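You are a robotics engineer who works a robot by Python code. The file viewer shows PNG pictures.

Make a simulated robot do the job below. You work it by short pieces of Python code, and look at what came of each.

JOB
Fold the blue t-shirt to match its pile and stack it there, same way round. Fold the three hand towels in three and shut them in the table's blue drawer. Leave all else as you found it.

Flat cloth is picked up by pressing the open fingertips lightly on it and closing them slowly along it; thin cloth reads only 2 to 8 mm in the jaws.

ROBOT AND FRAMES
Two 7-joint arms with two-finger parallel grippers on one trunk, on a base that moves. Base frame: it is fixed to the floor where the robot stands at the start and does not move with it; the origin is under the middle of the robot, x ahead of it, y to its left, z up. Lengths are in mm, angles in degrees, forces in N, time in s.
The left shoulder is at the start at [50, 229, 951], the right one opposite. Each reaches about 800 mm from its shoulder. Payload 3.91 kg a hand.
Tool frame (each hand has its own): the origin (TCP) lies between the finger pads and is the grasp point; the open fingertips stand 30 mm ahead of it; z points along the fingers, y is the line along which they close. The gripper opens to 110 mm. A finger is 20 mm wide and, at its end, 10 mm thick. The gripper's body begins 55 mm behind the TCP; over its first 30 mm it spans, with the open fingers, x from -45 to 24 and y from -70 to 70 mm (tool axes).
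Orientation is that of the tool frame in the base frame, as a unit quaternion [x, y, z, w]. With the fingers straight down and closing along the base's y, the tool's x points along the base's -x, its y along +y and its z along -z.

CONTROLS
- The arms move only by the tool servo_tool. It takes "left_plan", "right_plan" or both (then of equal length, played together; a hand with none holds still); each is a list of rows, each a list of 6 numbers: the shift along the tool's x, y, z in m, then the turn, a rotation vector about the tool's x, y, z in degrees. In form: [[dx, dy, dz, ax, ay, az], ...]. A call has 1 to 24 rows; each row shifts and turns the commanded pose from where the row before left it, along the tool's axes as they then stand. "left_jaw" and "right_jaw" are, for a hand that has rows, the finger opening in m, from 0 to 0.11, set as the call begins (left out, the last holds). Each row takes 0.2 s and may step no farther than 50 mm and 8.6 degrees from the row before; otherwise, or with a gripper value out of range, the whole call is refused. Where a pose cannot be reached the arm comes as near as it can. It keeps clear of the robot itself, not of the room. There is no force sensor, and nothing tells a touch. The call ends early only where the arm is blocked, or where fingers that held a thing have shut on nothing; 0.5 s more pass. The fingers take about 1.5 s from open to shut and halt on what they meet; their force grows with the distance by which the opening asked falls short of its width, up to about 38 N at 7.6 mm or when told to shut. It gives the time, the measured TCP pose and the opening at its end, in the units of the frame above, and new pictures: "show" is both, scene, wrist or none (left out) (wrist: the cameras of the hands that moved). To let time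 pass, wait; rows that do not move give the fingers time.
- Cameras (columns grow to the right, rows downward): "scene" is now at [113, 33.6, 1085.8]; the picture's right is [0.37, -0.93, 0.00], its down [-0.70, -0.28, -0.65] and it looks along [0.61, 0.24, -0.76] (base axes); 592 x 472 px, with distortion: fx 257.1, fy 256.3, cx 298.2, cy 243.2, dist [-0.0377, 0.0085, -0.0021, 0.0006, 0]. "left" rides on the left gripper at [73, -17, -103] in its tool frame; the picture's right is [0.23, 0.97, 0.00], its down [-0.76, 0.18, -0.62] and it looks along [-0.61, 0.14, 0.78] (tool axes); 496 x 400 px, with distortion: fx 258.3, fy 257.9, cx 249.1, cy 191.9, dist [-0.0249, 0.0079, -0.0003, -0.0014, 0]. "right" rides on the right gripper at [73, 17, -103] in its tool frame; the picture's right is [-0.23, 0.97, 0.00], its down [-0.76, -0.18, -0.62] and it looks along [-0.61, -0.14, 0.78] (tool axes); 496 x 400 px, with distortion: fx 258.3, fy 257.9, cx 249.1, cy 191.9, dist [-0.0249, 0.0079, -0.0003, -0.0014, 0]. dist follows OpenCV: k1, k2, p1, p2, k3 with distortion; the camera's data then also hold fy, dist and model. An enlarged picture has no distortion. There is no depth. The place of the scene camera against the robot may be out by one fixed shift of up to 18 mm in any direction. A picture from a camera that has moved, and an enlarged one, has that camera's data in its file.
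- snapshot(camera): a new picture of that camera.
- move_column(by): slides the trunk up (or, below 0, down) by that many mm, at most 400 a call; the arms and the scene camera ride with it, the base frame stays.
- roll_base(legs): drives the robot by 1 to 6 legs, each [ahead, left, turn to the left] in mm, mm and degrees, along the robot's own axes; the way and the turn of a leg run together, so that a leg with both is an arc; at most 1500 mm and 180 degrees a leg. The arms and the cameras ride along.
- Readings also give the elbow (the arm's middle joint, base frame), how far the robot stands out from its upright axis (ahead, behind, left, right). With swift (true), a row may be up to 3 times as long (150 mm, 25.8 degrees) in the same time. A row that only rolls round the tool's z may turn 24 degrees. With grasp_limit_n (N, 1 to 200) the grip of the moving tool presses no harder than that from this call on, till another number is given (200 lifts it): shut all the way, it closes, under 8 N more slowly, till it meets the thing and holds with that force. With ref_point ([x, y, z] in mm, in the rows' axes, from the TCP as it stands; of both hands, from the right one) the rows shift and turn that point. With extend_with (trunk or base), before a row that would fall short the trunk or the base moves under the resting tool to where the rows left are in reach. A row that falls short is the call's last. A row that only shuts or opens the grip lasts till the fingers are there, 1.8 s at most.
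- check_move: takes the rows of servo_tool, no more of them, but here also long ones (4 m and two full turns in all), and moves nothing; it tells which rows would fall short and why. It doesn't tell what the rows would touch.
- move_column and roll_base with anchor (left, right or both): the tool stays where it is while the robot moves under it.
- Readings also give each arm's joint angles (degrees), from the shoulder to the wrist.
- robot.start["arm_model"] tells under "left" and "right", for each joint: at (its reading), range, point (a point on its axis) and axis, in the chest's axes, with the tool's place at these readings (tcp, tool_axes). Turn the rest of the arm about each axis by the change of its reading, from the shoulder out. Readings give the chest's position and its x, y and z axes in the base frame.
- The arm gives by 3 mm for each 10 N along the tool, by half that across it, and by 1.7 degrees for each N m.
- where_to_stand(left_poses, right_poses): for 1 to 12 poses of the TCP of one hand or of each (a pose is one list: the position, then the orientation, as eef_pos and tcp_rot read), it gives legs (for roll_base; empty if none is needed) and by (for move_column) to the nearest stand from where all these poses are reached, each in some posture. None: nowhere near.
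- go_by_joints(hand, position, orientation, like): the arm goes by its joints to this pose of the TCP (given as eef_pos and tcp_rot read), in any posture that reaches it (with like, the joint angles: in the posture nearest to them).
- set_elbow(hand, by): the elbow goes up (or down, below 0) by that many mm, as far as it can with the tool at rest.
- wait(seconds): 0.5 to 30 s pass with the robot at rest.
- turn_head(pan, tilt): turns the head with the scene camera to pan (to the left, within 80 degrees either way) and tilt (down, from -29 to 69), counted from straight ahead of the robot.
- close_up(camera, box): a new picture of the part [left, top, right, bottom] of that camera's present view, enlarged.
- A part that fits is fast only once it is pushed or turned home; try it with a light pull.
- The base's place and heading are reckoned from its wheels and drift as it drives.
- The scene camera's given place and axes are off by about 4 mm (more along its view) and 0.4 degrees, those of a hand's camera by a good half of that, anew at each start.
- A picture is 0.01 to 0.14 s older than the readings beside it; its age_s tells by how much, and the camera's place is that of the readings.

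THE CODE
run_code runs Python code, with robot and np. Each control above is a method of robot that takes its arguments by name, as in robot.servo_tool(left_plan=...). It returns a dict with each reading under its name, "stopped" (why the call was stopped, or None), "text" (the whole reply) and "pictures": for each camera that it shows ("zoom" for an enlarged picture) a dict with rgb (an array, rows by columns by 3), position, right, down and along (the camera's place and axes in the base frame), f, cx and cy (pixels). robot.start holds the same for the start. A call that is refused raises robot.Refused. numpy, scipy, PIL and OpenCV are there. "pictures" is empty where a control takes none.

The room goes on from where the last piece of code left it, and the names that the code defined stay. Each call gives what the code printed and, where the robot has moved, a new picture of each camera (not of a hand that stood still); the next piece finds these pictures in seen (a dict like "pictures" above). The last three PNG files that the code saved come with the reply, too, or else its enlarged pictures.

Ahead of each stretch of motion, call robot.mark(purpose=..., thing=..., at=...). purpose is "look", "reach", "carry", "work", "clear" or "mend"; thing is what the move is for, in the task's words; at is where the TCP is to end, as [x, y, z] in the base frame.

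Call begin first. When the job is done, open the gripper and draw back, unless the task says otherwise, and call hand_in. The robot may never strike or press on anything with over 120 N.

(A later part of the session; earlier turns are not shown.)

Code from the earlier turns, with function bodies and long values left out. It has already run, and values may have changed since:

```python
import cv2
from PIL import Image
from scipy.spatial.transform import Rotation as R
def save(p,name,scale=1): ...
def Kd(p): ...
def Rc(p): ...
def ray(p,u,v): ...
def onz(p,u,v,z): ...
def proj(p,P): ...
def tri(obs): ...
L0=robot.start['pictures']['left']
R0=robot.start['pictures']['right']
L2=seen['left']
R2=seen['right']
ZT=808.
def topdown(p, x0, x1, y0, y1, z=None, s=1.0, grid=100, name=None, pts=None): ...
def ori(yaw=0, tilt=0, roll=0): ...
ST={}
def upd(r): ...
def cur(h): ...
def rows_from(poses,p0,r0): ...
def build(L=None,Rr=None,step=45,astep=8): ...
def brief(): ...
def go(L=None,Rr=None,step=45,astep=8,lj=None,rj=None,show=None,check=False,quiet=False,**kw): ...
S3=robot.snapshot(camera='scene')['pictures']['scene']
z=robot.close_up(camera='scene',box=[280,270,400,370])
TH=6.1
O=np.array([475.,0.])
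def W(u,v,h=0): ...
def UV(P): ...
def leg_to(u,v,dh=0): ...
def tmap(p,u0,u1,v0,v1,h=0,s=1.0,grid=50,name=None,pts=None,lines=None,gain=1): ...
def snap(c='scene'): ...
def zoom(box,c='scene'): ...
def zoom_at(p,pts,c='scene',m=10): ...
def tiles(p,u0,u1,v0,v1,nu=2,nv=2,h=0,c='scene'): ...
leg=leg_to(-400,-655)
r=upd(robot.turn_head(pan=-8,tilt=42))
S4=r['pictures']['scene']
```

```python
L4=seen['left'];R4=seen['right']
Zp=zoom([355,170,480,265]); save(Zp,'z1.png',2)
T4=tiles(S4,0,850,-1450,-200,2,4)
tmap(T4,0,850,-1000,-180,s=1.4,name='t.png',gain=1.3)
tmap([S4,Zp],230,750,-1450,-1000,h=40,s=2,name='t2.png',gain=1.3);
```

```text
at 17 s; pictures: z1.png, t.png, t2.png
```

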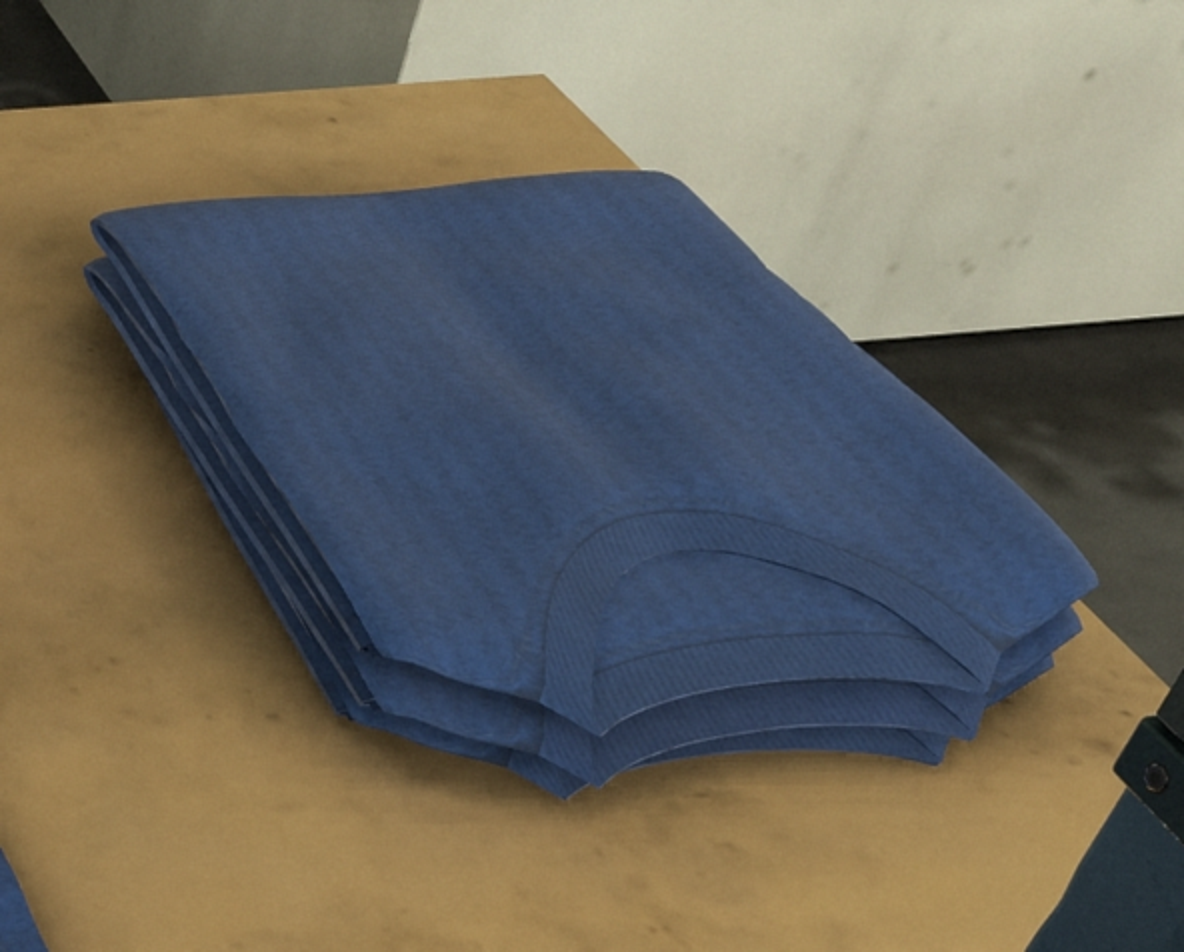

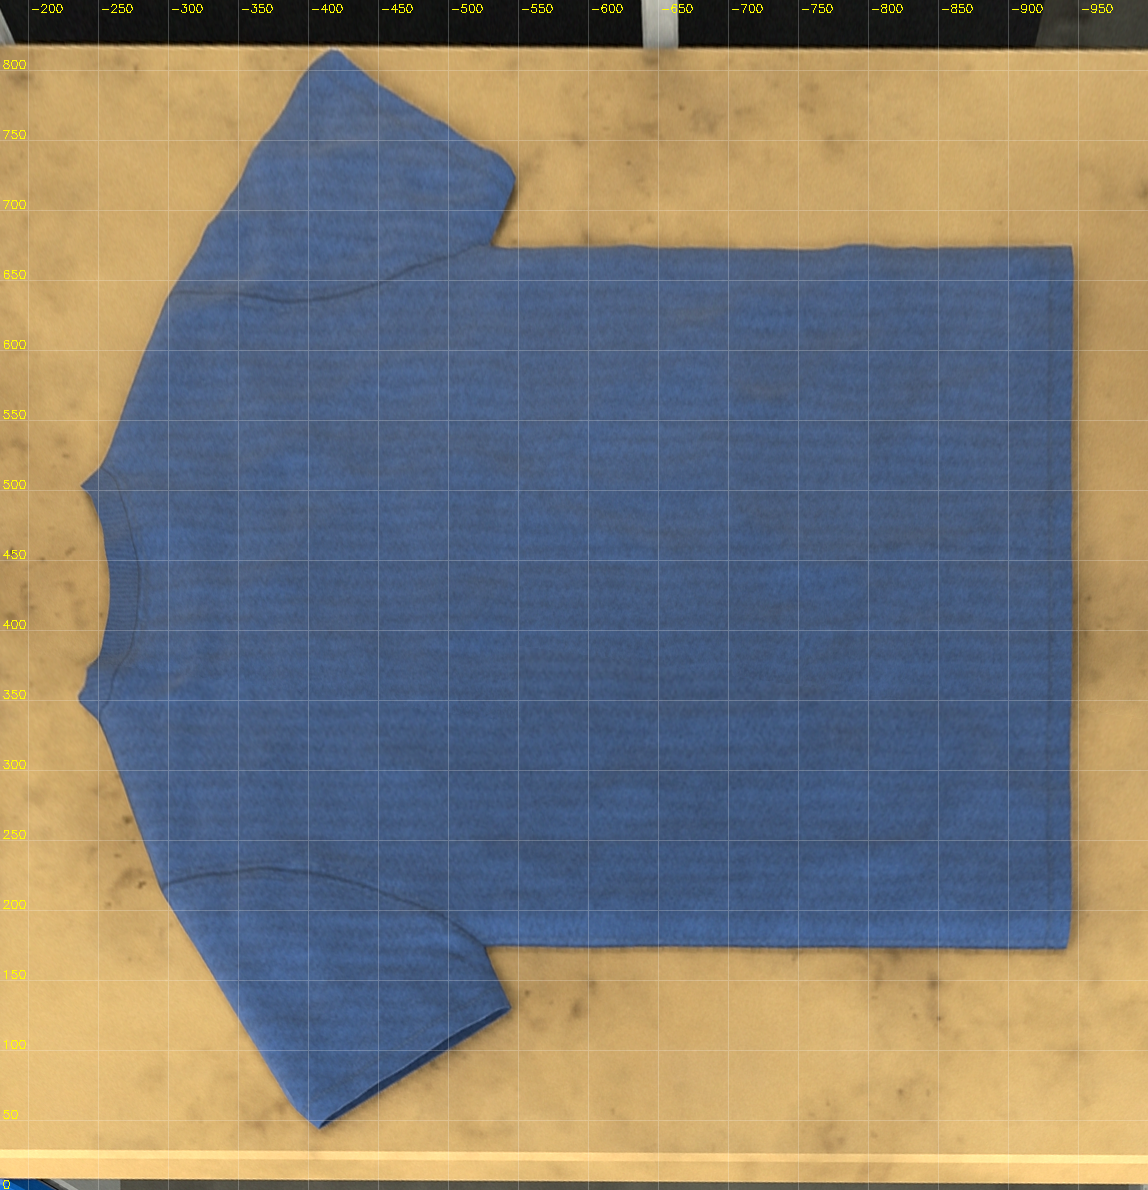

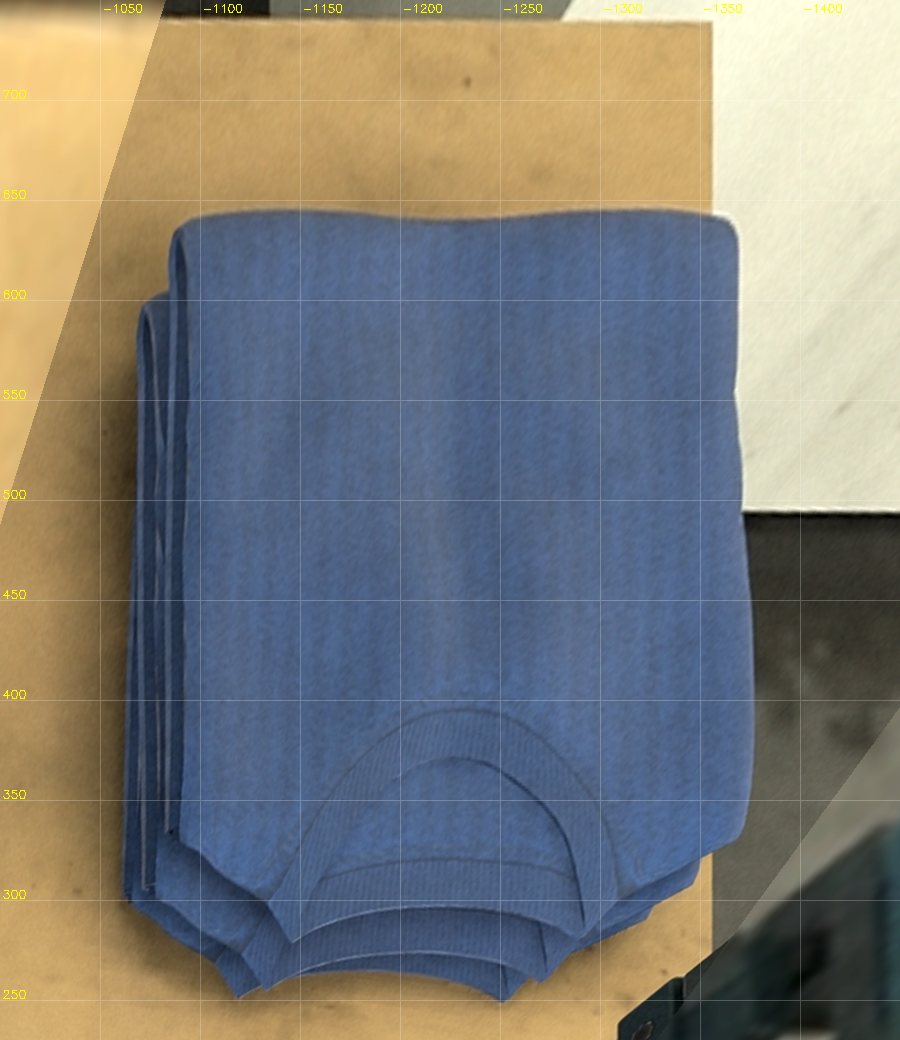

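```python
def tips(h,op=None):
    p,q=cur(h); op=ST[h+'_opening'] if op is None else op
    return np.array([p+q.apply([x,s*(op/2+t),30]) for s in(-1,1) for x,t in((-10,0),(10,0),(10,10),(-10,10))])
def overlay(p,P,scale=2,col=(255,0,0)):
    im=cv2.resize(p['rgb'],None,fx=scale,fy=scale,interpolation=cv2.INTER_CUBIC)
    for u,v in proj(p,P): cv2.circle(im,(int(round((u+.5)*scale-.5)),int(round((v+.5)*scale-.5))),3,col,-1)
    return im
za=zoom([445,215,590,310]); 
zb=zoom([0,265,90,350])
a=overlay(za,tips('right'),2); b=overlay(zb,tips('left'),1.5)
save(a,'z1.png'); save(b,'z2.png')
save(np.hstack([overlay(L4,tips('left'),1.6),overlay(R4,tips('right'),1.6)]),'z3.png')
print(proj(za,tips('right'))*2, proj(zb,tips('left'))*1.5)
```

```text
[[601.8 579.8]
 [677.7 652.8]
 [720.5 647.3]
 [643.4 574.7]
 [131.4 638. ]
 [192.1 715.1]
 [146.6 720.9]
 [ 87.4 643.4]] [[ 421.2  551. ]
 [ 346.6  663.5]
 [ 413.1  655.4]
 [ 484.7  543.4]
 [-302.2  636.6]
 [-412.3  757. ]
 [-483.9  765.8]
 [-370.3  644.7]]
at 17 s; pictures: z1.png, z2.png, z3.png
```

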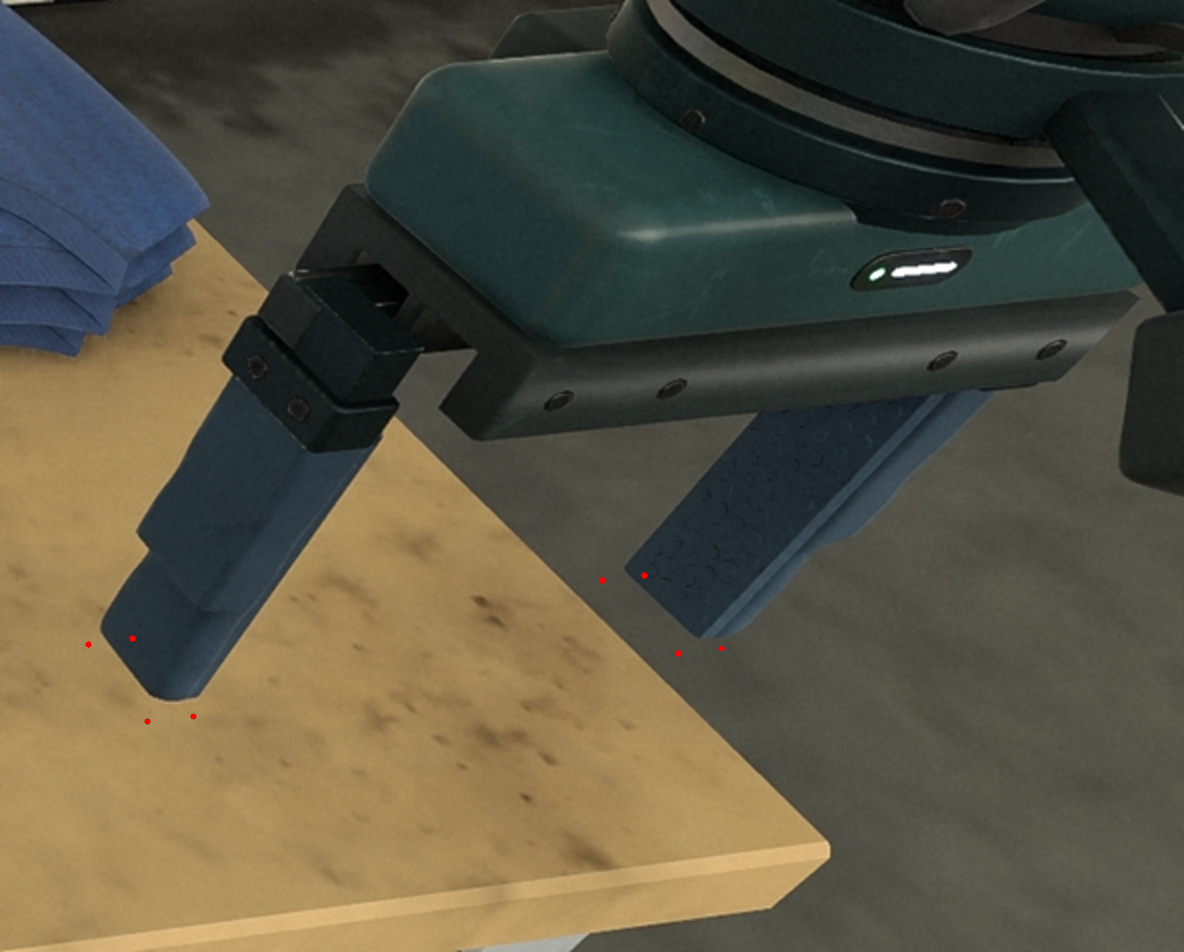

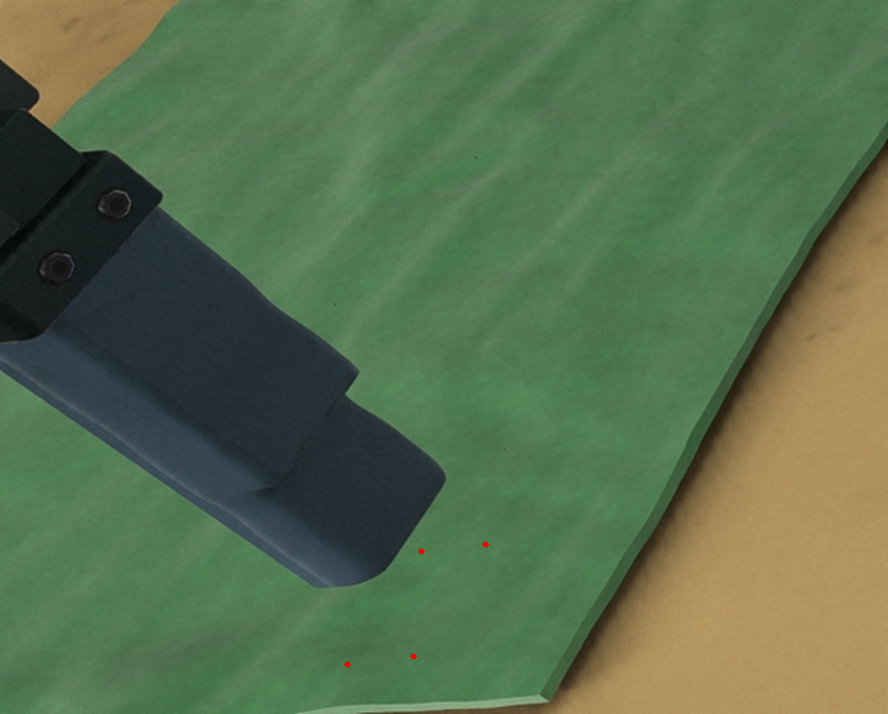

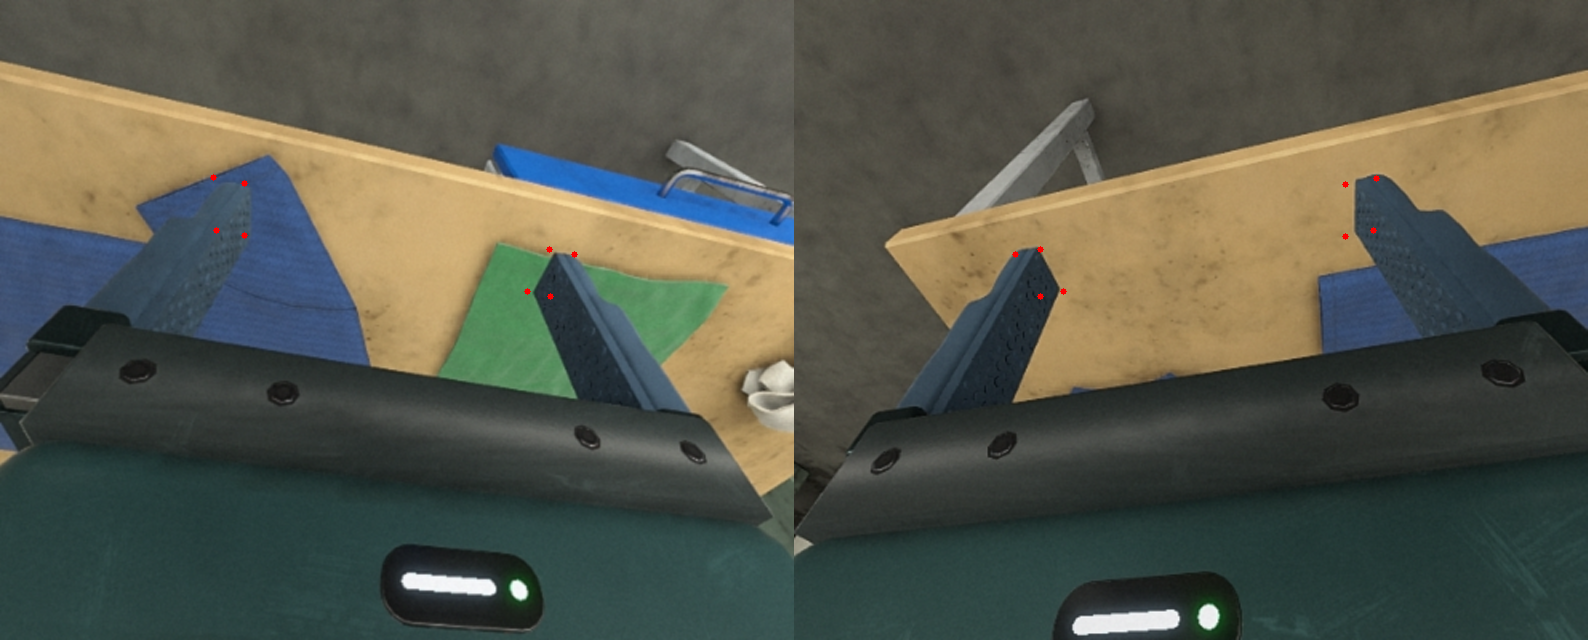

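```python
def sweep(pa,pb,box,zs,shift=False):
    out=[]
    for z in zs:
        A=cv2.cvtColor(topdown(pa,*box,z=z,s=1,grid=0),cv2.COLOR_RGB2GRAY).astype(np.float32)
        B=cv2.cvtColor(topdown(pb,*box,z=z,s=1,grid=0),cv2.COLOR_RGB2GRAY).astype(np.float32)
        A=cv2.GaussianBlur(A,(0,0),2);B=cv2.GaussianBlur(B,(0,0),2)
        m=14
        res=cv2.matchTemplate(A,B[m:-m,m:-m],cv2.TM_CCOEFF_NORMED); _,mx,_,loc=cv2.minMaxLoc(res)
        out.append((z,round(float(res[m,m]),3),round(mx,3),(m-loc[1],m-loc[0])))
    return out
for nm,a,b,box in [('L0L2',L0,L2,(440,560,290,400)),('R0R2',R0,R2,(470,560,-110,60)),('L2R2',L2,R2,(460,620,110,260)),('L4S4',L4,S4,(500,620,-480,-300)),('R4S4',R4,S4,(580,700,-1100,-850))]:
    print(nm,sweep(a,b,box,[792,796,800,804,808]))
print(tri([(L0,233,200),(L2,240,102)]))
print(tri([(R2,367,79),(L2,163,96)]),tri([(R2,222,131),(L2,6,84)]))
save(np.hstack([topdown(p,380,800,-200,650,z=800,s=0.7) for p in (L2,R2)]),'t.png')
```

```text
L0L2 [(792, 0.824, 0.874, (2, 0)), (796, 0.814, 0.816, (-1, -1)), (800, 0.749, 0.764, (-2, -1)), (804, 0.688, 0.731, (-4, -1)), (808, 0.621, 0.709, (-5, -1))]
R0R2 [(792, 0.538, 0.789, (5, -2)), (796, 0.714, 0.851, (4, -2)), (800, 0.857, 0.901, (2, -2)), (804, 0.928, 0.93, (0, -1)), (808, 0.914, 0.936, (-2, -1))]
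L2R2 [(792, 0.964, 0.98, (-5, -3)), (796, 0.966, 0.98, (-5, 0)), (800, 0.962, 0.979, (-5, 2)), (804, 0.954, 0.978, (-5, 4)), (808, 0.942, 0.978, (-6, 7))]
L4S4 [(792, 0.656, 0.966, (-8, -7)), (796, 0.686, 0.964, (-8, -4)), (800, 0.714, 0.963, (-8, -1)), (804, 0.741, 0.961, (-7, 1)), (808, 0.767, 0.961, (-7, 4))]
R4S4 [(792, 0.677, 0.841, (1, -14)), (796, 0.633, 0.789, (1, -14)), (800, 0.586, 0.717, (1, -14)), (804, 0.541, 0.64, (1, -14)), (808, 0.505, 0.578, (1, -14))]
(array([494.6, 318.6, 801.3]), [0.6, 0.6])
(array([522.1, 168.9, 798.2]), [3.9, 3.9]) (array([ 567.1, -131.1,  792.8]), [3.0, 3.0])
at 17 s; pictures: t.png
```

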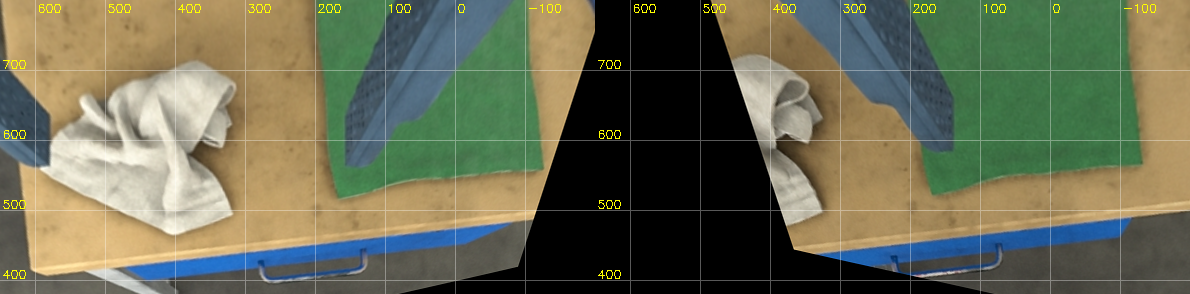

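```python
ZT=799.
for nm,p,uv in [('tip',L4,(170,97)),('cuff',L4,(85,129)),('green',L4,(311,151)),('hem',R4,(328,172)),('corner',R4,(57,152))]:
    print(nm,UV(onz(p,*uv,ZT+(0 if nm=='corner' else 4))))
for nm,uv in [('tip',(166,353)),('cuff',(226,317.5)),('green',(61,350)),('hem',(366,287)),('corner',(547,310.5))]:
    print(nm,UV(onz(S4,*uv,808+(0 if nm=='corner' else 4))))
from scipy.optimize import least_squares
tr=tips('right',113); tl=tips('left',113)
obs=[(za,tr[0],(625/2,568/2)),(za,tr[1],(702/2,638/2)),(za,tr[7],(97/2,630/2)),(za,tr[5],(202/2,697/2)),(zb,tl[3],(449/1.5,475/1.5)),(zb,tl[2],(383/1.5,580/1.5))]
def res(d):
    return np.concatenate([(proj(p,P-d)[0]-np.array(uv))/p['f']*400 for p,P,uv in obs])
o=least_squares(res,[0,0,0]); print(o.x,res(o.x))
```

```text
tip [  35.3 -402.1    4. ]
cuff [ 120.4 -539.1    4. ]
green [  75.6 -156.4    4. ]
hem [ 174.9 -936.1    4. ]
corner [   24.4 -1407.4     0. ]
tip [  45.2 -410.4   13. ]
cuff [ 123.3 -544.6   13. ]
green [  83.5 -157.1   13. ]
hem [ 168.3 -936.9   13. ]
corner [   18.1 -1400.6     9. ]
[-1.5 -1.  -9.5] [-0.1 -4.7  0.1 -4.2 -1.2 -4.1 -0.9 -3.2  1.7  6.   0.1  7.4]
at 17 s; pictures: none, as the robot has not moved
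```

```python
SHIFT=np.array([0,0,-9.])
def fix(p):
    q=dict(p); q['position']=np.array(p['position'],float)+SHIFT; return q
def snap(c='scene'):
    p=robot.snapshot(camera=c)['pictures'][c]; return fix(p) if c=='scene' else p
def zoom(box,c='scene'):
    p=robot.close_up(camera=c,box=[int(b) for b in box])['pictures']['zoom']; return fix(p) if c=='scene' else p
def G(u,v,h,yaw=0,tilt=0,roll=0):
    # pose from the place of the fingertips' middle (h above the table)
    q=ori(TH+yaw,tilt,roll); return (W(u,v,h)-q.apply([0,0,30]),q)
def tipuv(h):
    p,q=cur(h); return UV(p+q.apply([0,0,30]))
def base_uv(): return UV(ST['robot x, y, heading'][:2]),ST['robot x, y, heading'][2]-TH
print(base_uv(),tipuv('left'),tipuv('right'))
gl=G(84,-418,35); gr=G(190,-906,35)
robot.mark(purpose='reach',thing='blue t-shirt: near sleeve and hem corner',at=list(gl[0]))
upd(robot.move_column(by=-70))
r=go(L=[gl],Rr=[gr],lj=48,rj=46)
print(tipuv('left'),tipuv('right'))
Lh=snap('left');Rh=snap('right');S=snap()
a=tmap(Lh,0,220,-540,-300,h=3,s=2.5,pts=[tipuv('left')]);b=tmap(Rh,100,320,-1020,-780,h=3,s=2.5,pts=[tipuv('right')])
save(np.hstack([a,b]),'t.png')
```

```text
(array([-390.1, -664.3]), -0.2999999999999998) [ -46.7 -295.9  271.5] [  -49.3 -1035.3   271.2]
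left [596.0, -402.4, 871.3] open 47.7 q [-67, 147, 31, 97, 110, -44, 45] elb [417.1, -282.1, 1271.0]
right [759.5, -880.6, 862.8] open 46.3 q [79, 31, -96, 62, -93, 76, -149] elb [517.1, -1038.9, 1128.0]
t 20.6 base [157.7, -702.0, 5.8] chest z 1181.2 stopped None
[  77.6 -413.    42.3] [ 189.2 -905.9   33.8]
at 21 s; pictures: scene, right, left, t.png
```

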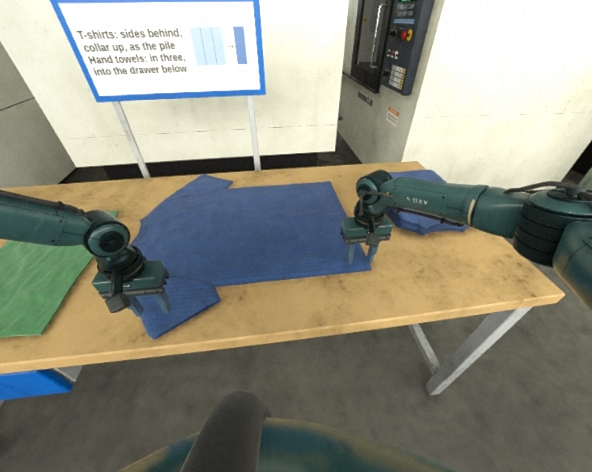

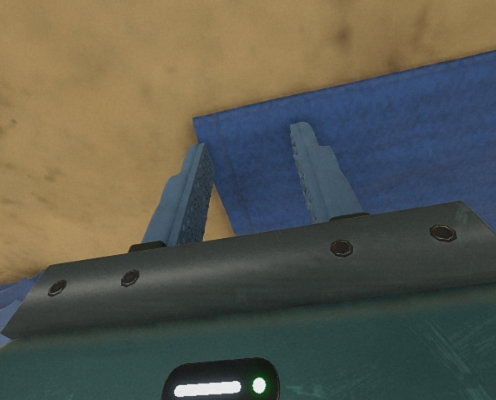

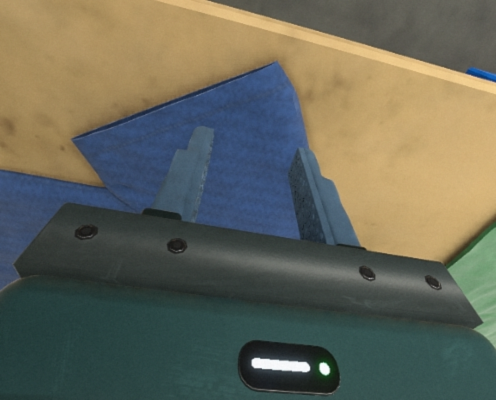

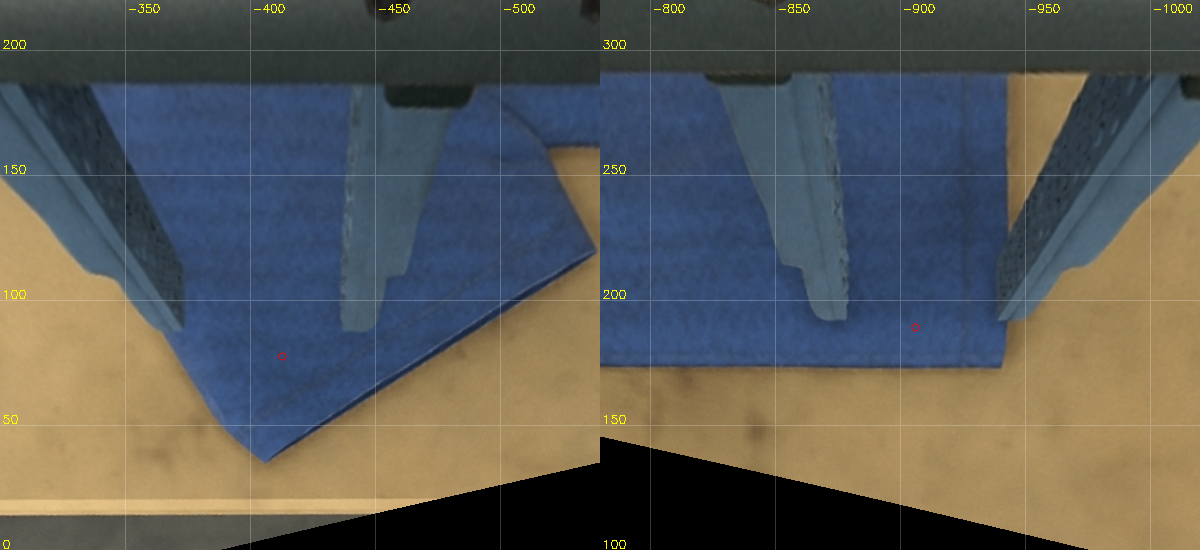

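```python
AM=robot.start['arm_model']
def _rot(a,t):
    x,y,z=a; c,s=np.cos(t),np.sin(t); C=1-c
    return np.array([[c+x*x*C,x*y*C-z*s,x*z*C+y*s],[y*x*C+z*s,c+y*y*C,y*z*C-x*s],[z*x*C-y*s,z*y*C+x*s,c+z*z*C]])
_M={h:dict(at=np.array(AM[h]['at']),pt=np.array(AM[h]['point']),ax=np.array([np.array(a)/np.linalg.norm(a) for a in AM[h]['axis']]),tcp=np.array(AM[h]['tcp']),R=R.from_matrix(np.array(AM[h]['tool_axes']).T).as_matrix(),rng=np.array(AM[h]['range'])) for h in AM}
def fk(h,q,full=False):
    m=_M[h]; Rm=np.eye(3); t=np.zeros(3); P=[];A=[]
    for i in range(7):
        p=Rm@m['pt'][i]+t; a=Rm@m['ax'][i]; P.append(p);A.append(a)
        Q=_rot(a,np.radians(q[i]-m['at'][i])); Rm=Q@Rm; t=Q@(t-p)+p
    out=(Rm@m['tcp']+t,Rm@m['R'])
    return out+(np.array(P),np.array(A)) if full else out
def chest(base=None,z=None):
    if base is None: x,y,hd=ST['robot x, y, heading']
    else: x,y=W(base[0],base[1])[:2]; hd=TH+(base[2] if len(base)>2 else 0)
    return np.array([x,y,ST['chest position'][2] if z is None else z]),R.from_euler('z',hd,degrees=True)
def ik(h,pose,q0,base=None,z=None,it=60,k=0.15):
    c,Rb=chest(base,z); p=Rb.inv().apply(pose[0]-c); Rt=(Rb.inv()*pose[1]).as_matrix()
    q=np.array(q0,float); rng=_M[h]['rng']; mid=rng.mean(1); half=(rng[:,1]-rng[:,0])/2
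    for n in range(it):
        x,Rm,P,A=fk(h,q,True)
        e=np.r_[(p-x)/200,R.from_matrix(Rt@Rm.T).as_rotvec()]
        J=np.vstack([np.cross(A,x-P).T/200,A.T])
        Ji=J.T@np.linalg.inv(J@J.T+0.003*np.eye(6))
        g=-((q-mid)/half)**5*k*(n<it-15)
        dq=Ji@e+(np.eye(7)-Ji@J)@g
        dq*=min(1,0.3/(np.abs(dq).max()+1e-9))
        q=np.clip(q+np.degrees(dq),rng[:,0]+1,rng[:,1]-1)
    x,Rm,P,A=fk(h,q,True)
    return q,np.linalg.norm(p-x),np.degrees(R.from_matrix(Rt@Rm.T).magnitude()),P[3]
for h in('left','right'):
    c,Rb=chest(); x,Rm=fk(h,ST[h+'_joint angles']); print(h,Rb.apply(x)+c,ST[h+'_eef_pos'])
QN=[70,40,-80,80,90,-70,20]
for h,pose,base in [('left',G(84,-418,0),None),('left',G(-170,-418,80),None),('left',G(35,-418,200),None),('left',G(235,-418,20,tilt=-35),(-150,-660)),('left',G(520,-418,0,tilt=25),(-150,-660)),('left',G(100,-418,20,tilt=45),(-150,-660)),
   ('right',G(190,-906,0),None),('right',G(-65,-906,40),None),('right',G(130,-906,20,tilt=-35),(-150,-660)),('right',G(405,-906,0),(-150,-660))]:
    for q0 in (QN,ST[h+'_joint angles']):
        q,e,a,el=ik(h,pose,q0,base); print(h,UV(pose[0]),q.round(),round(e,1),round(a,1),el)
```

```text
left [ 595.  -404.1  870.8] [596.0, -402.4, 871.3]
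right [ 757.2 -882.4  862.1] [759.5, -880.6, 862.8]
left [  84. -418.   30.] [ 66.  47. -86.  92.  73. -77.  46.] 0.0 0.0 [255.6 443.7 -90.1]
left [  84. -418.   30.] [-65. 146.  29.  93. 111. -39.  45.] 68.4 8.4 [295.2 394.4  94.9]
left [-170. -418.  110.] [ 58.  80. -83. 143.  65. -83.  74.] 53.1 9.0 [114.8 530.3 -38.5]
left [-170. -418.  110.] [-46. 123.  14. 143.  67. -54.  88.] 66.6 9.1 [187.8 486.5 106. ]
left [  35. -418.  230.] [ 98.  57. -93. 112.  95. -92.  54.] 0.0 0.0 [232.  479.6  24.3]
left [  35. -418.  230.] [-46. 134.  41. 112. 113. -68.  48.] 0.0 0.0 [221.7 444.3 143.7]
left [ 252.2 -418.    44.6] [ 74.  40. -98.  79. 103. -96.  39.] 0.0 0.0 [289.4 413.1 -72.9]
left [ 252.2 -418.    44.6] [-65. 146.  30.  83. 140. -70.  24.] 102.9 15.0 [295.3 394.   95.3]
left [ 507.3 -418.    27.2] [ 65.  28. -77.  56.  58. -57.  32.] 0.0 0.0 [ 307.8  357.8 -116. ]
left [ 507.3 -418.    27.2] [-65. 146.  32.  69. 101. -23.  49.] 207.5 20.8 [295.4 393.7  95.6]
left [  78.8 -418.    41.2] [  5.  75. -82. 143. -34. -74.  98.] 28.3 4.1 [  61.4  522.5 -101. ]
left [  78.8 -418.    41.2] [ -65.  140.    3.  143.  -25. -110.  141.] 243.7 44.1 [274.7 426.9  82.7]
right [ 190. -906.   30.] [ 70.  29. -83.  57.  76. -78.  28.] 0.0 0.0 [ 314.8 -360.5  -95.5]
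right [ 190. -906.   30.] [  75.   29.  -95.   57.  -95.   73. -151.] 0.0 0.0 [ 321.6 -361.   -73.1]
right [ -65. -906.   70.] [ 63.  64. -87. 128.  68. -81.  65.] 0.0 0.0 [ 186.1 -500.1  -67.2]
right [ -65. -906.   70.] [  71.   64.  -95.  128. -111.   78. -114.] 0.0 0.0 [ 192.6 -500.   -52.3]
right [ 147.2 -906.    44.6] [ 68.  54. -96. 106.  98. -92.  51.] 0.0 0.0 [ 233.1 -468.   -76.7]
right [ 147.2 -906.    44.6] [  70.   54.  -99.  106.  -81.   91. -129.] 0.0 0.0 [ 236.1 -467.5  -70.7]
right [ 405. -906.   30.] [ 69.  35. -84.  67.  76. -78.  33.] 0.0 0.0 [ 299.4 -388.7  -93.9]
right [ 405. -906.   30.] [  75.   35.  -96.   67.  -96.   72. -146.] 0.0 0.0 [ 307.1 -388.8  -69.8]
at 21 s; pictures: none, as the robot has not moved
```

```python
qa,_,_,_=ik('left',G(50,-400,100),ST['left_joint angles'])
qb,_,_,_=ik('left',G(80,-415,100),QN)
print(qa,qb)
c,Rb=chest()
for t in np.linspace(0,1,9):
    x,Rm,P,A=fk('left',qa+(qb-qa)*t,True); print(UV(c+Rb.apply(x+Rm[:,2]*30)),Rm[:,2].round(2),P[3])
```

```text
[-57.8 137.   33.8 106.9 106.4 -53.7  47.1] [ 80.9  51.9 -89.1  99.7  83.4 -84.8  48.4]
[  50. -400.  100.] [-0. -0. -1.] [257.1 432.2 110.9]
[  50.7 -275.3  142.9] [ 0.1  0.1 -1. ] [187.  474.9 131.5]
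[  18.5 -194.1  155.3] [ 0.1  0.1 -1. ] [121.5 507.8 116.8]
[ -14.1 -164.9  133.6] [ 0.1  0.  -1. ] [ 77.1 529.4  74.2]
[ -24.9 -184.4   95.8] [ 0.1 -0.1 -1. ] [ 64.4 538.8  18. ]
[ -11.  -239.    64.9] [ 0.  -0.2 -1. ] [ 85.5 535.7 -34.2]
[  17.3 -308.7   55.2] [-0.  -0.2 -1. ] [133.8 520.8 -65.9]
[  48.8 -372.8   68.2] [-0.  -0.2 -1. ] [195.8 495.1 -66.4]
[  80. -415.  100.] [-0.  0. -1.] [254.5 460.5 -32.6]
at 21 s; pictures: none, as the robot has not moved
```

```python
robot.mark(purpose='mend',thing='blue t-shirt: left arm posture for the sleeve',at=list(G(78,-415,85)[0]))
go(L=[G(60,-405,100)],quiet=True)
g=G(78,-415,85)
r=upd(robot.go_by_joints(hand='left',position=[float(x) for x in g[0]],orientation=[float(x) for x in g[1].as_quat()],like=[float(x) for x in qb]))
brief(); print(tipuv('left'))
Lh=snap('left')
tmap(Lh,0,220,-540,-300,h=3,s=2.5,pts=[tipuv('left')],name='t.png');
```

```text
left [597.5, -404.0, 914.2] open 47.7 q [77, 52, -86, 100, 81, -85, 48] elb [363.0, -218.0, 1135.0]
right [759.9, -880.8, 863.3] open 46.3 q [80, 31, -96, 62, -93, 76, -149] elb [516.7, -1039.9, 1128.0]
t 26.6 base [157.7, -702.0, 5.8] chest z 1180.7 stopped None
[  78.8 -414.8   85.2]
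at 27 s; pictures: scene, left, t.png
```

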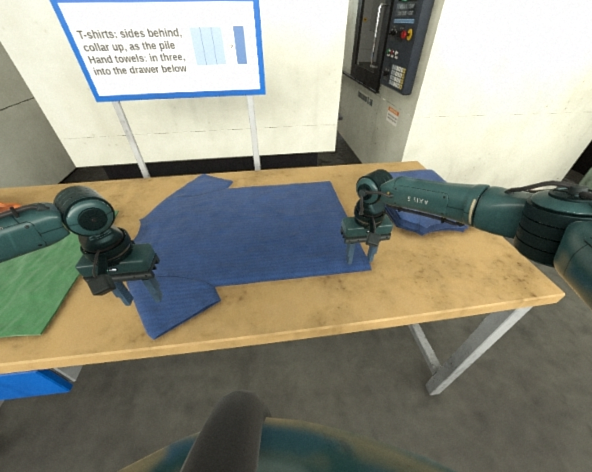

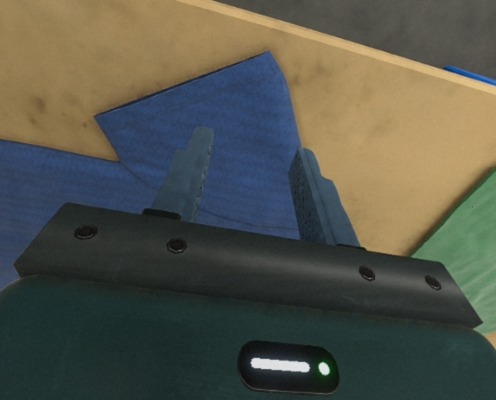

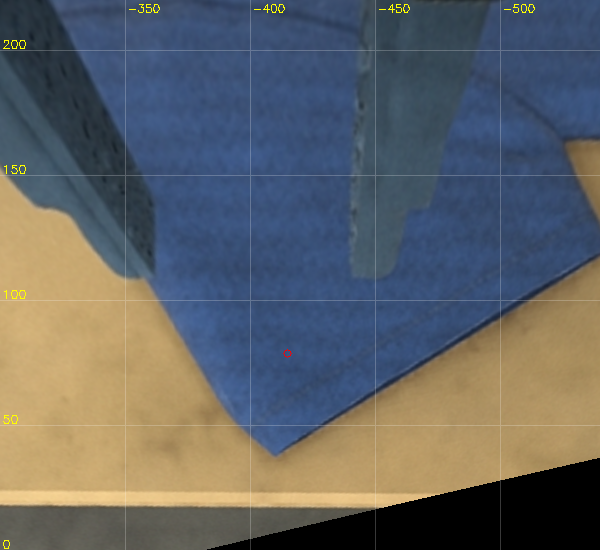

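```python
robot.mark(purpose='reach',thing='blue t-shirt: near sleeve and hem corner',at=list(G(80,-418,0)[0]))
go(L=[G(80,-418,14),G(80,-418,2)],Rr=[G(189,-906,14),G(189,-906,2)],step=[40,6])
print(tipuv('left'),tipuv('right'))
zl=zoom([140,70,370,250],'left'); zr=zoom([140,70,370,250],'right')
save(np.hstack([zl['rgb'],zr['rgb']]),'z1.png',1.4)
S=snap()
za=zoom_at(S,[(30,-360,0),(30,-480,0),(130,-360,60),(130,-480,60)]); zb=zoom_at(S,[(140,-850,0),(140,-970,0),(240,-850,60),(240,-970,60)])
save(za,'z2.png');save(zb,'z3.png')
```

```text
left [598.3, -407.2, 831.7] open 47.7 q [68, 48, -89, 94, 74, -76, 48] elb [368.0, -231.0, 1099.1]
right [760.3, -879.9, 837.7] open 46.3 q [77, 30, -96, 59, -94, 73, -150] elb [517.0, -1031.9, 1114.9]
t 28.5 base [157.7, -702.0, 5.8] chest z 1180.7 stopped None
[  79.5 -417.9    2.7] [ 190.2 -905.4    8.7]
at 28 s; pictures: scene, right, left, z1.png, z2.png, z3.png
```

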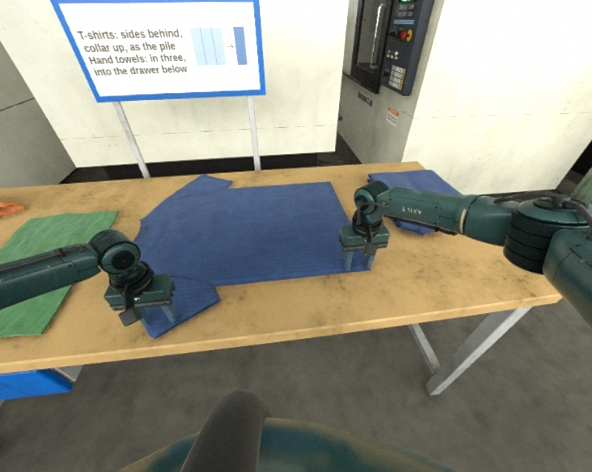

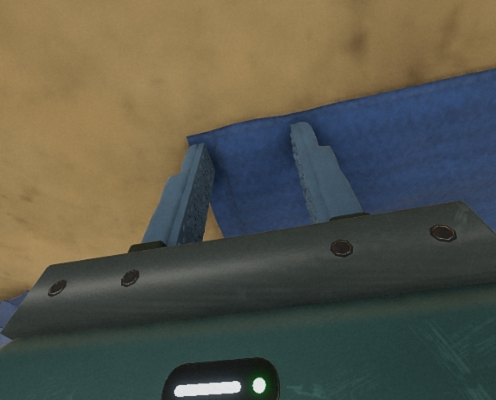

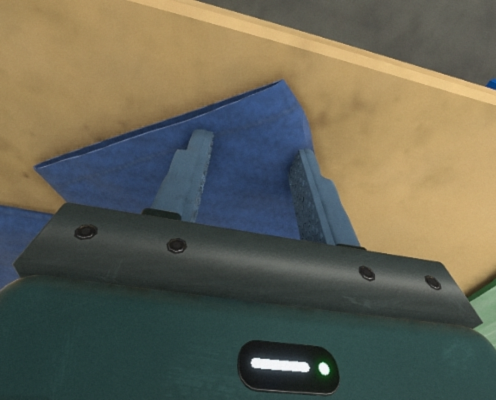

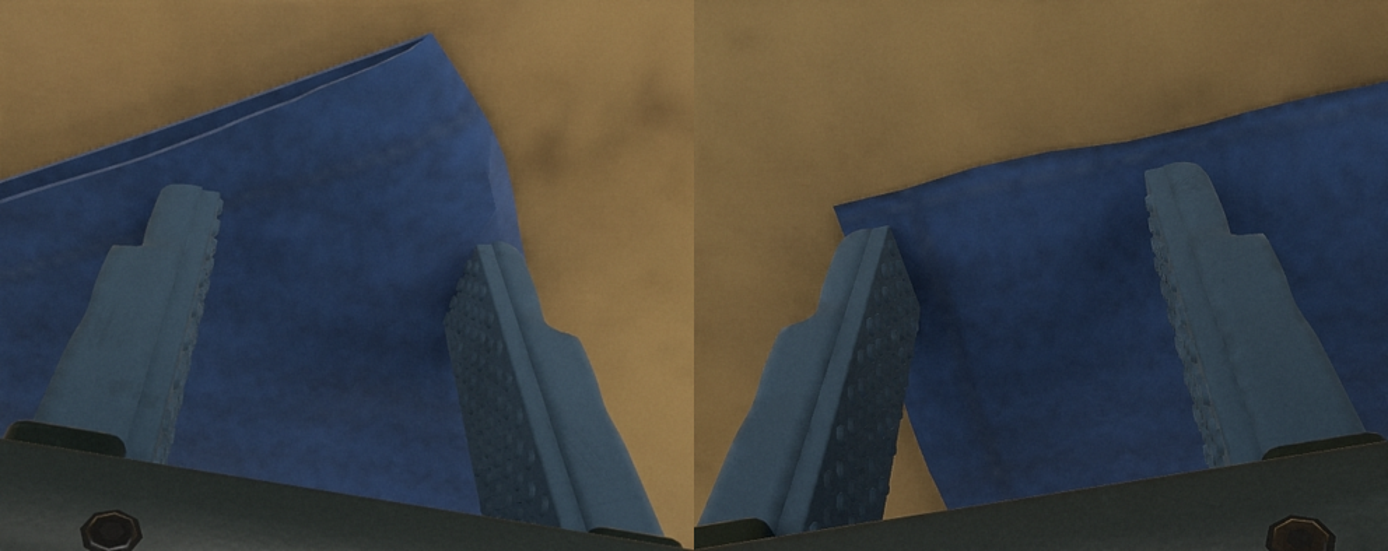

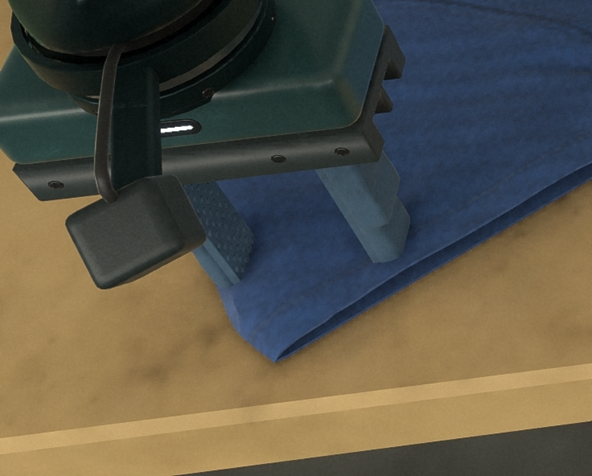

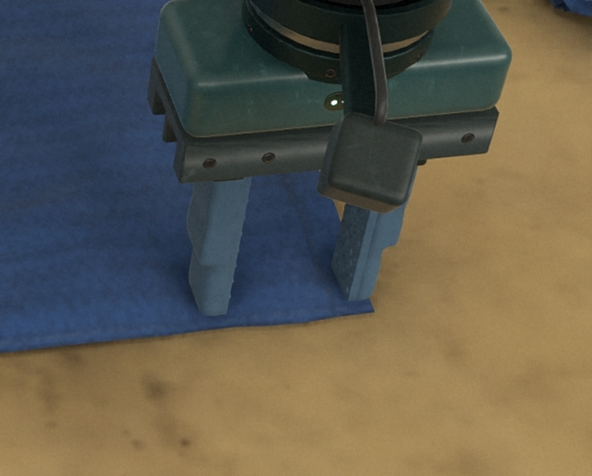

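```python
r=upd(robot.servo_tool(left_plan=[[0,0,0.003,0,0,0]],right_plan=[[0,0,-0.003,0,0,0]]))
print(tipuv('left'),tipuv('right')); print(r['text'])
```

```text
[  80.3 -418.6    0.2] [ 190.2 -905.4    8.8]
time: 29.1
left_eef_pos: [599.1, -407.7, 829.2]
left_tcp_rot: [-0.053, 0.999, 0.0, 0.004]
left_opening: 47.7
left_joint angles: [69.1, 48.0, -90.6, 93.2, 74.5, -74.7, 47.5]
left_elbow: [369.0, -231.9, 1101.9]
right_eef_pos: [760.3, -879.9, 837.8]
right_tcp_rot: [-0.052, 0.999, -0.002, 0.001]
right_opening: 46.3
right_joint angles: [76.8, 29.7, -96.3, 58.7, -93.5, 73.2, -149.9]
right_elbow: [517.1, -1032.1, 1116.1]
left joints allow a turn about the tool's z of: [220.0, -130.0]
right joints allow a turn about the tool's z of: [320.0, -20.0]
trunk travel left (down, up): [-401.0, 102.0]
robot x, y, heading: [157.8, -702.0, 5.8]
stands out: [620.0, 300.0, 510.0, 430.0]
chest position: [158.6, -701.9, 1181.5]
chest axes: [[0.9945, 0.1046, 0.0012], [-0.1046, 0.9945, -0.0003], [-0.0012, 0.0001, 1.0]]
head pan, tilt: [-8.0, 42.0]
at 29 s; pictures: scene
```

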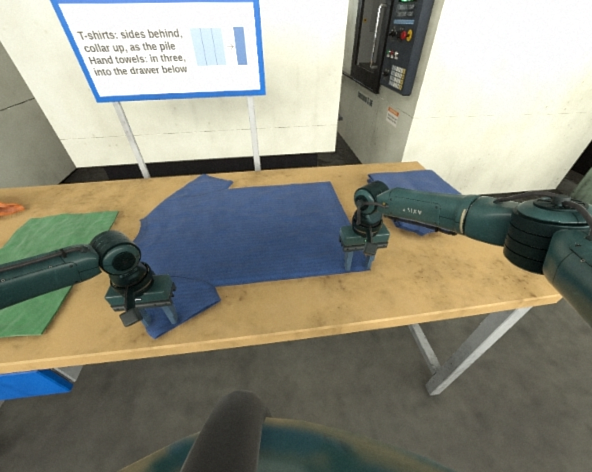

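```python
CMD={'left':G(79.5,-418.2,-1.2),'right':G(189.5,-906,5.7)}
def sync(*hs):
    for h in hs or ('left','right'): CMD[h]=cur(h)
def cmduv(h): p,q=CMD[h]; return UV(p+q.apply([0,0,30]))
def build(L=None,Rr=None,step=45,astep=8):
    Wp={'left':L,'right':Rr}; Wp={h:w for h,w in Wp.items() if w is not None}
    n=len(next(iter(Wp.values()))); out={h:[] for h in Wp}; last={h:CMD[h] for h in Wp}
    steps=step if isinstance(step,(list,tuple)) else [step]*n
    for i in range(n):
        k=1
        for h,w in Wp.items():
            p,q=w[i]; p0,q0=last[h]; q=q0 if q is None else q
            k=max(k,int(np.ceil(np.linalg.norm(np.array(p)-p0)/steps[i]-1e-6)),int(np.ceil(np.degrees((q0.inv()*q).magnitude())/astep-1e-6)))
        for h,w in Wp.items():
            p,q=w[i]; p=np.array(p,float); p0,q0=last[h]; q=q0 if q is None else q
            rv=(q0.inv()*q).as_rotvec()
            for j in range(1,k+1): out[h].append((p0+(p-p0)*j/k,q0*R.from_rotvec(rv*j/k)))
            last[h]=(p,q)
    return out
def brief():
    for h in('left','right'):
        print(h,'tip',tipuv(h),'cmd',cmduv(h),'dang %.1f'%np.degrees((CMD[h][1].inv()*cur(h)[1]).magnitude()),'open',ST[h+'_opening'],'q',np.round(ST[h+'_joint angles']).astype(int).tolist())
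    print('t',ST['time'],'base',base_uv()[0],round(base_uv()[1],1),'chest z',ST['chest position'][2],'stopped',ST.get('stopped'))
class Halt(Exception): pass
def go(L=None,Rr=None,step=45,astep=8,lj=None,rj=None,show=None,check=False,quiet=False,tol=12,**kw):
    P=build(L,Rr,step,astep); n=len(next(iter(P.values())))
    if check:
        a={h+'_plan':rows_from([P[h][i] for i in sorted(set(np.linspace(0,n-1,min(n,24)).round().astype(int)))],*CMD[h]) for h in P}
        r=robot.check_move(**a); print(n,'rows;',r['text']); return r
    i=0
    while i<n:
        m=min(24,n-i) if n-i<=24 or n-i>=30 else (n-i+1)//2
        a={h+'_plan':rows_from(P[h][i:i+m],*CMD[h]) for h in P}
        if lj is not None and 'left' in P and i==0: a['left_jaw']=lj/1000
        if rj is not None and 'right' in P and i==0: a['right_jaw']=rj/1000
        i+=m
        if show and i>=n: a['show']=show
        r=upd(robot.servo_tool(**a,**kw))
        for h in P: CMD[h]=P[h][i-1]
        err=max(np.linalg.norm(cur(h)[0]-P[h][i-1][0]) for h in P)
        if r['stopped'] or err>tol:
            print('STOPPED/OFF',r['stopped'],err,'\n',r['text']); brief(); sync(*P.keys()); raise Halt()
    if not quiet: brief()
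    return r
def rel(h,du=0,dv=0,dh=0):
    p,q=CMD[h]; return (p+W(du,dv,dh)-W(0,0,0),q)
robot.mark(purpose='reach',thing='blue t-shirt: pinch near sleeve and hem corner',at=list(CMD['left'][0]))
go(L=[rel('left',dh=-2)],Rr=[rel('right',dv=4)],lj=38,rj=37)
go(L=[rel('left')],Rr=[rel('right',dv=6)],lj=24,rj=24)
go(L=[rel('left')]*2,Rr=[rel('right',dv=4),rel('right',dv=8)],lj=0,rj=0)
def wz(name='z1.png',box=[130,60,370,260]):
    zl=zoom(box,'left'); zr=zoom(box,'right'); save(np.hstack([zl['rgb'],zr['rgb']]),name,1.3)
wz()
S=snap()
za=zoom_at(S,[(20,-340,0),(20,-520,0),(160,-340,60),(160,-520,60)]); zb=zoom_at(S,[(140,-800,0),(140,-970,0),(270,-800,60),(270,-970,60)])
save(za,'z2.png');save(zb,'z3.png')
```

```text
left tip [  80.9 -419.7    0.2] cmd [  79.5 -418.2   -3.2] dang 0.6 open 37.9 q [69, 48, -90, 93, 74, -74, 48]
right tip [ 190.2 -903.     9. ] cmd [ 189.5 -902.     5.7] dang 0.7 open 36.4 q [77, 30, -96, 59, -94, 73, -150]
t 29.9 base [-390.  -664.4] -0.3 chest z 1181.5 stopped None
left tip [  81.6 -420.2    0.1] cmd [  79.5 -418.2   -3.2] dang 0.5 open 24.2 q [69, 48, -90, 93, 74, -75, 47]
right tip [ 190.2 -896.2    9. ] cmd [ 189.5 -896.     5.7] dang 0.7 open 22.0 q [77, 29, -96, 59, -94, 73, -149]
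t 30.8 base [-390.  -664.3] -0.3 chest z 1181.5 stopped None
left tip [  81.6 -419.7    0.4] cmd [  79.5 -418.2   -3.2] dang 0.4 open 4.8 q [69, 48, -90, 93, 75, -75, 47]
right tip [ 190.3 -889.     9. ] cmd [ 189.5 -888.     5.7] dang 0.5 open 3.2 q [77, 28, -96, 59, -94, 73, -148]
t 31.8 base [-390.1 -664.4] -0.3 chest z 1181.5 stopped None
at 32 s; pictures: scene, right, left, z1.png, z2.png, z3.png
```

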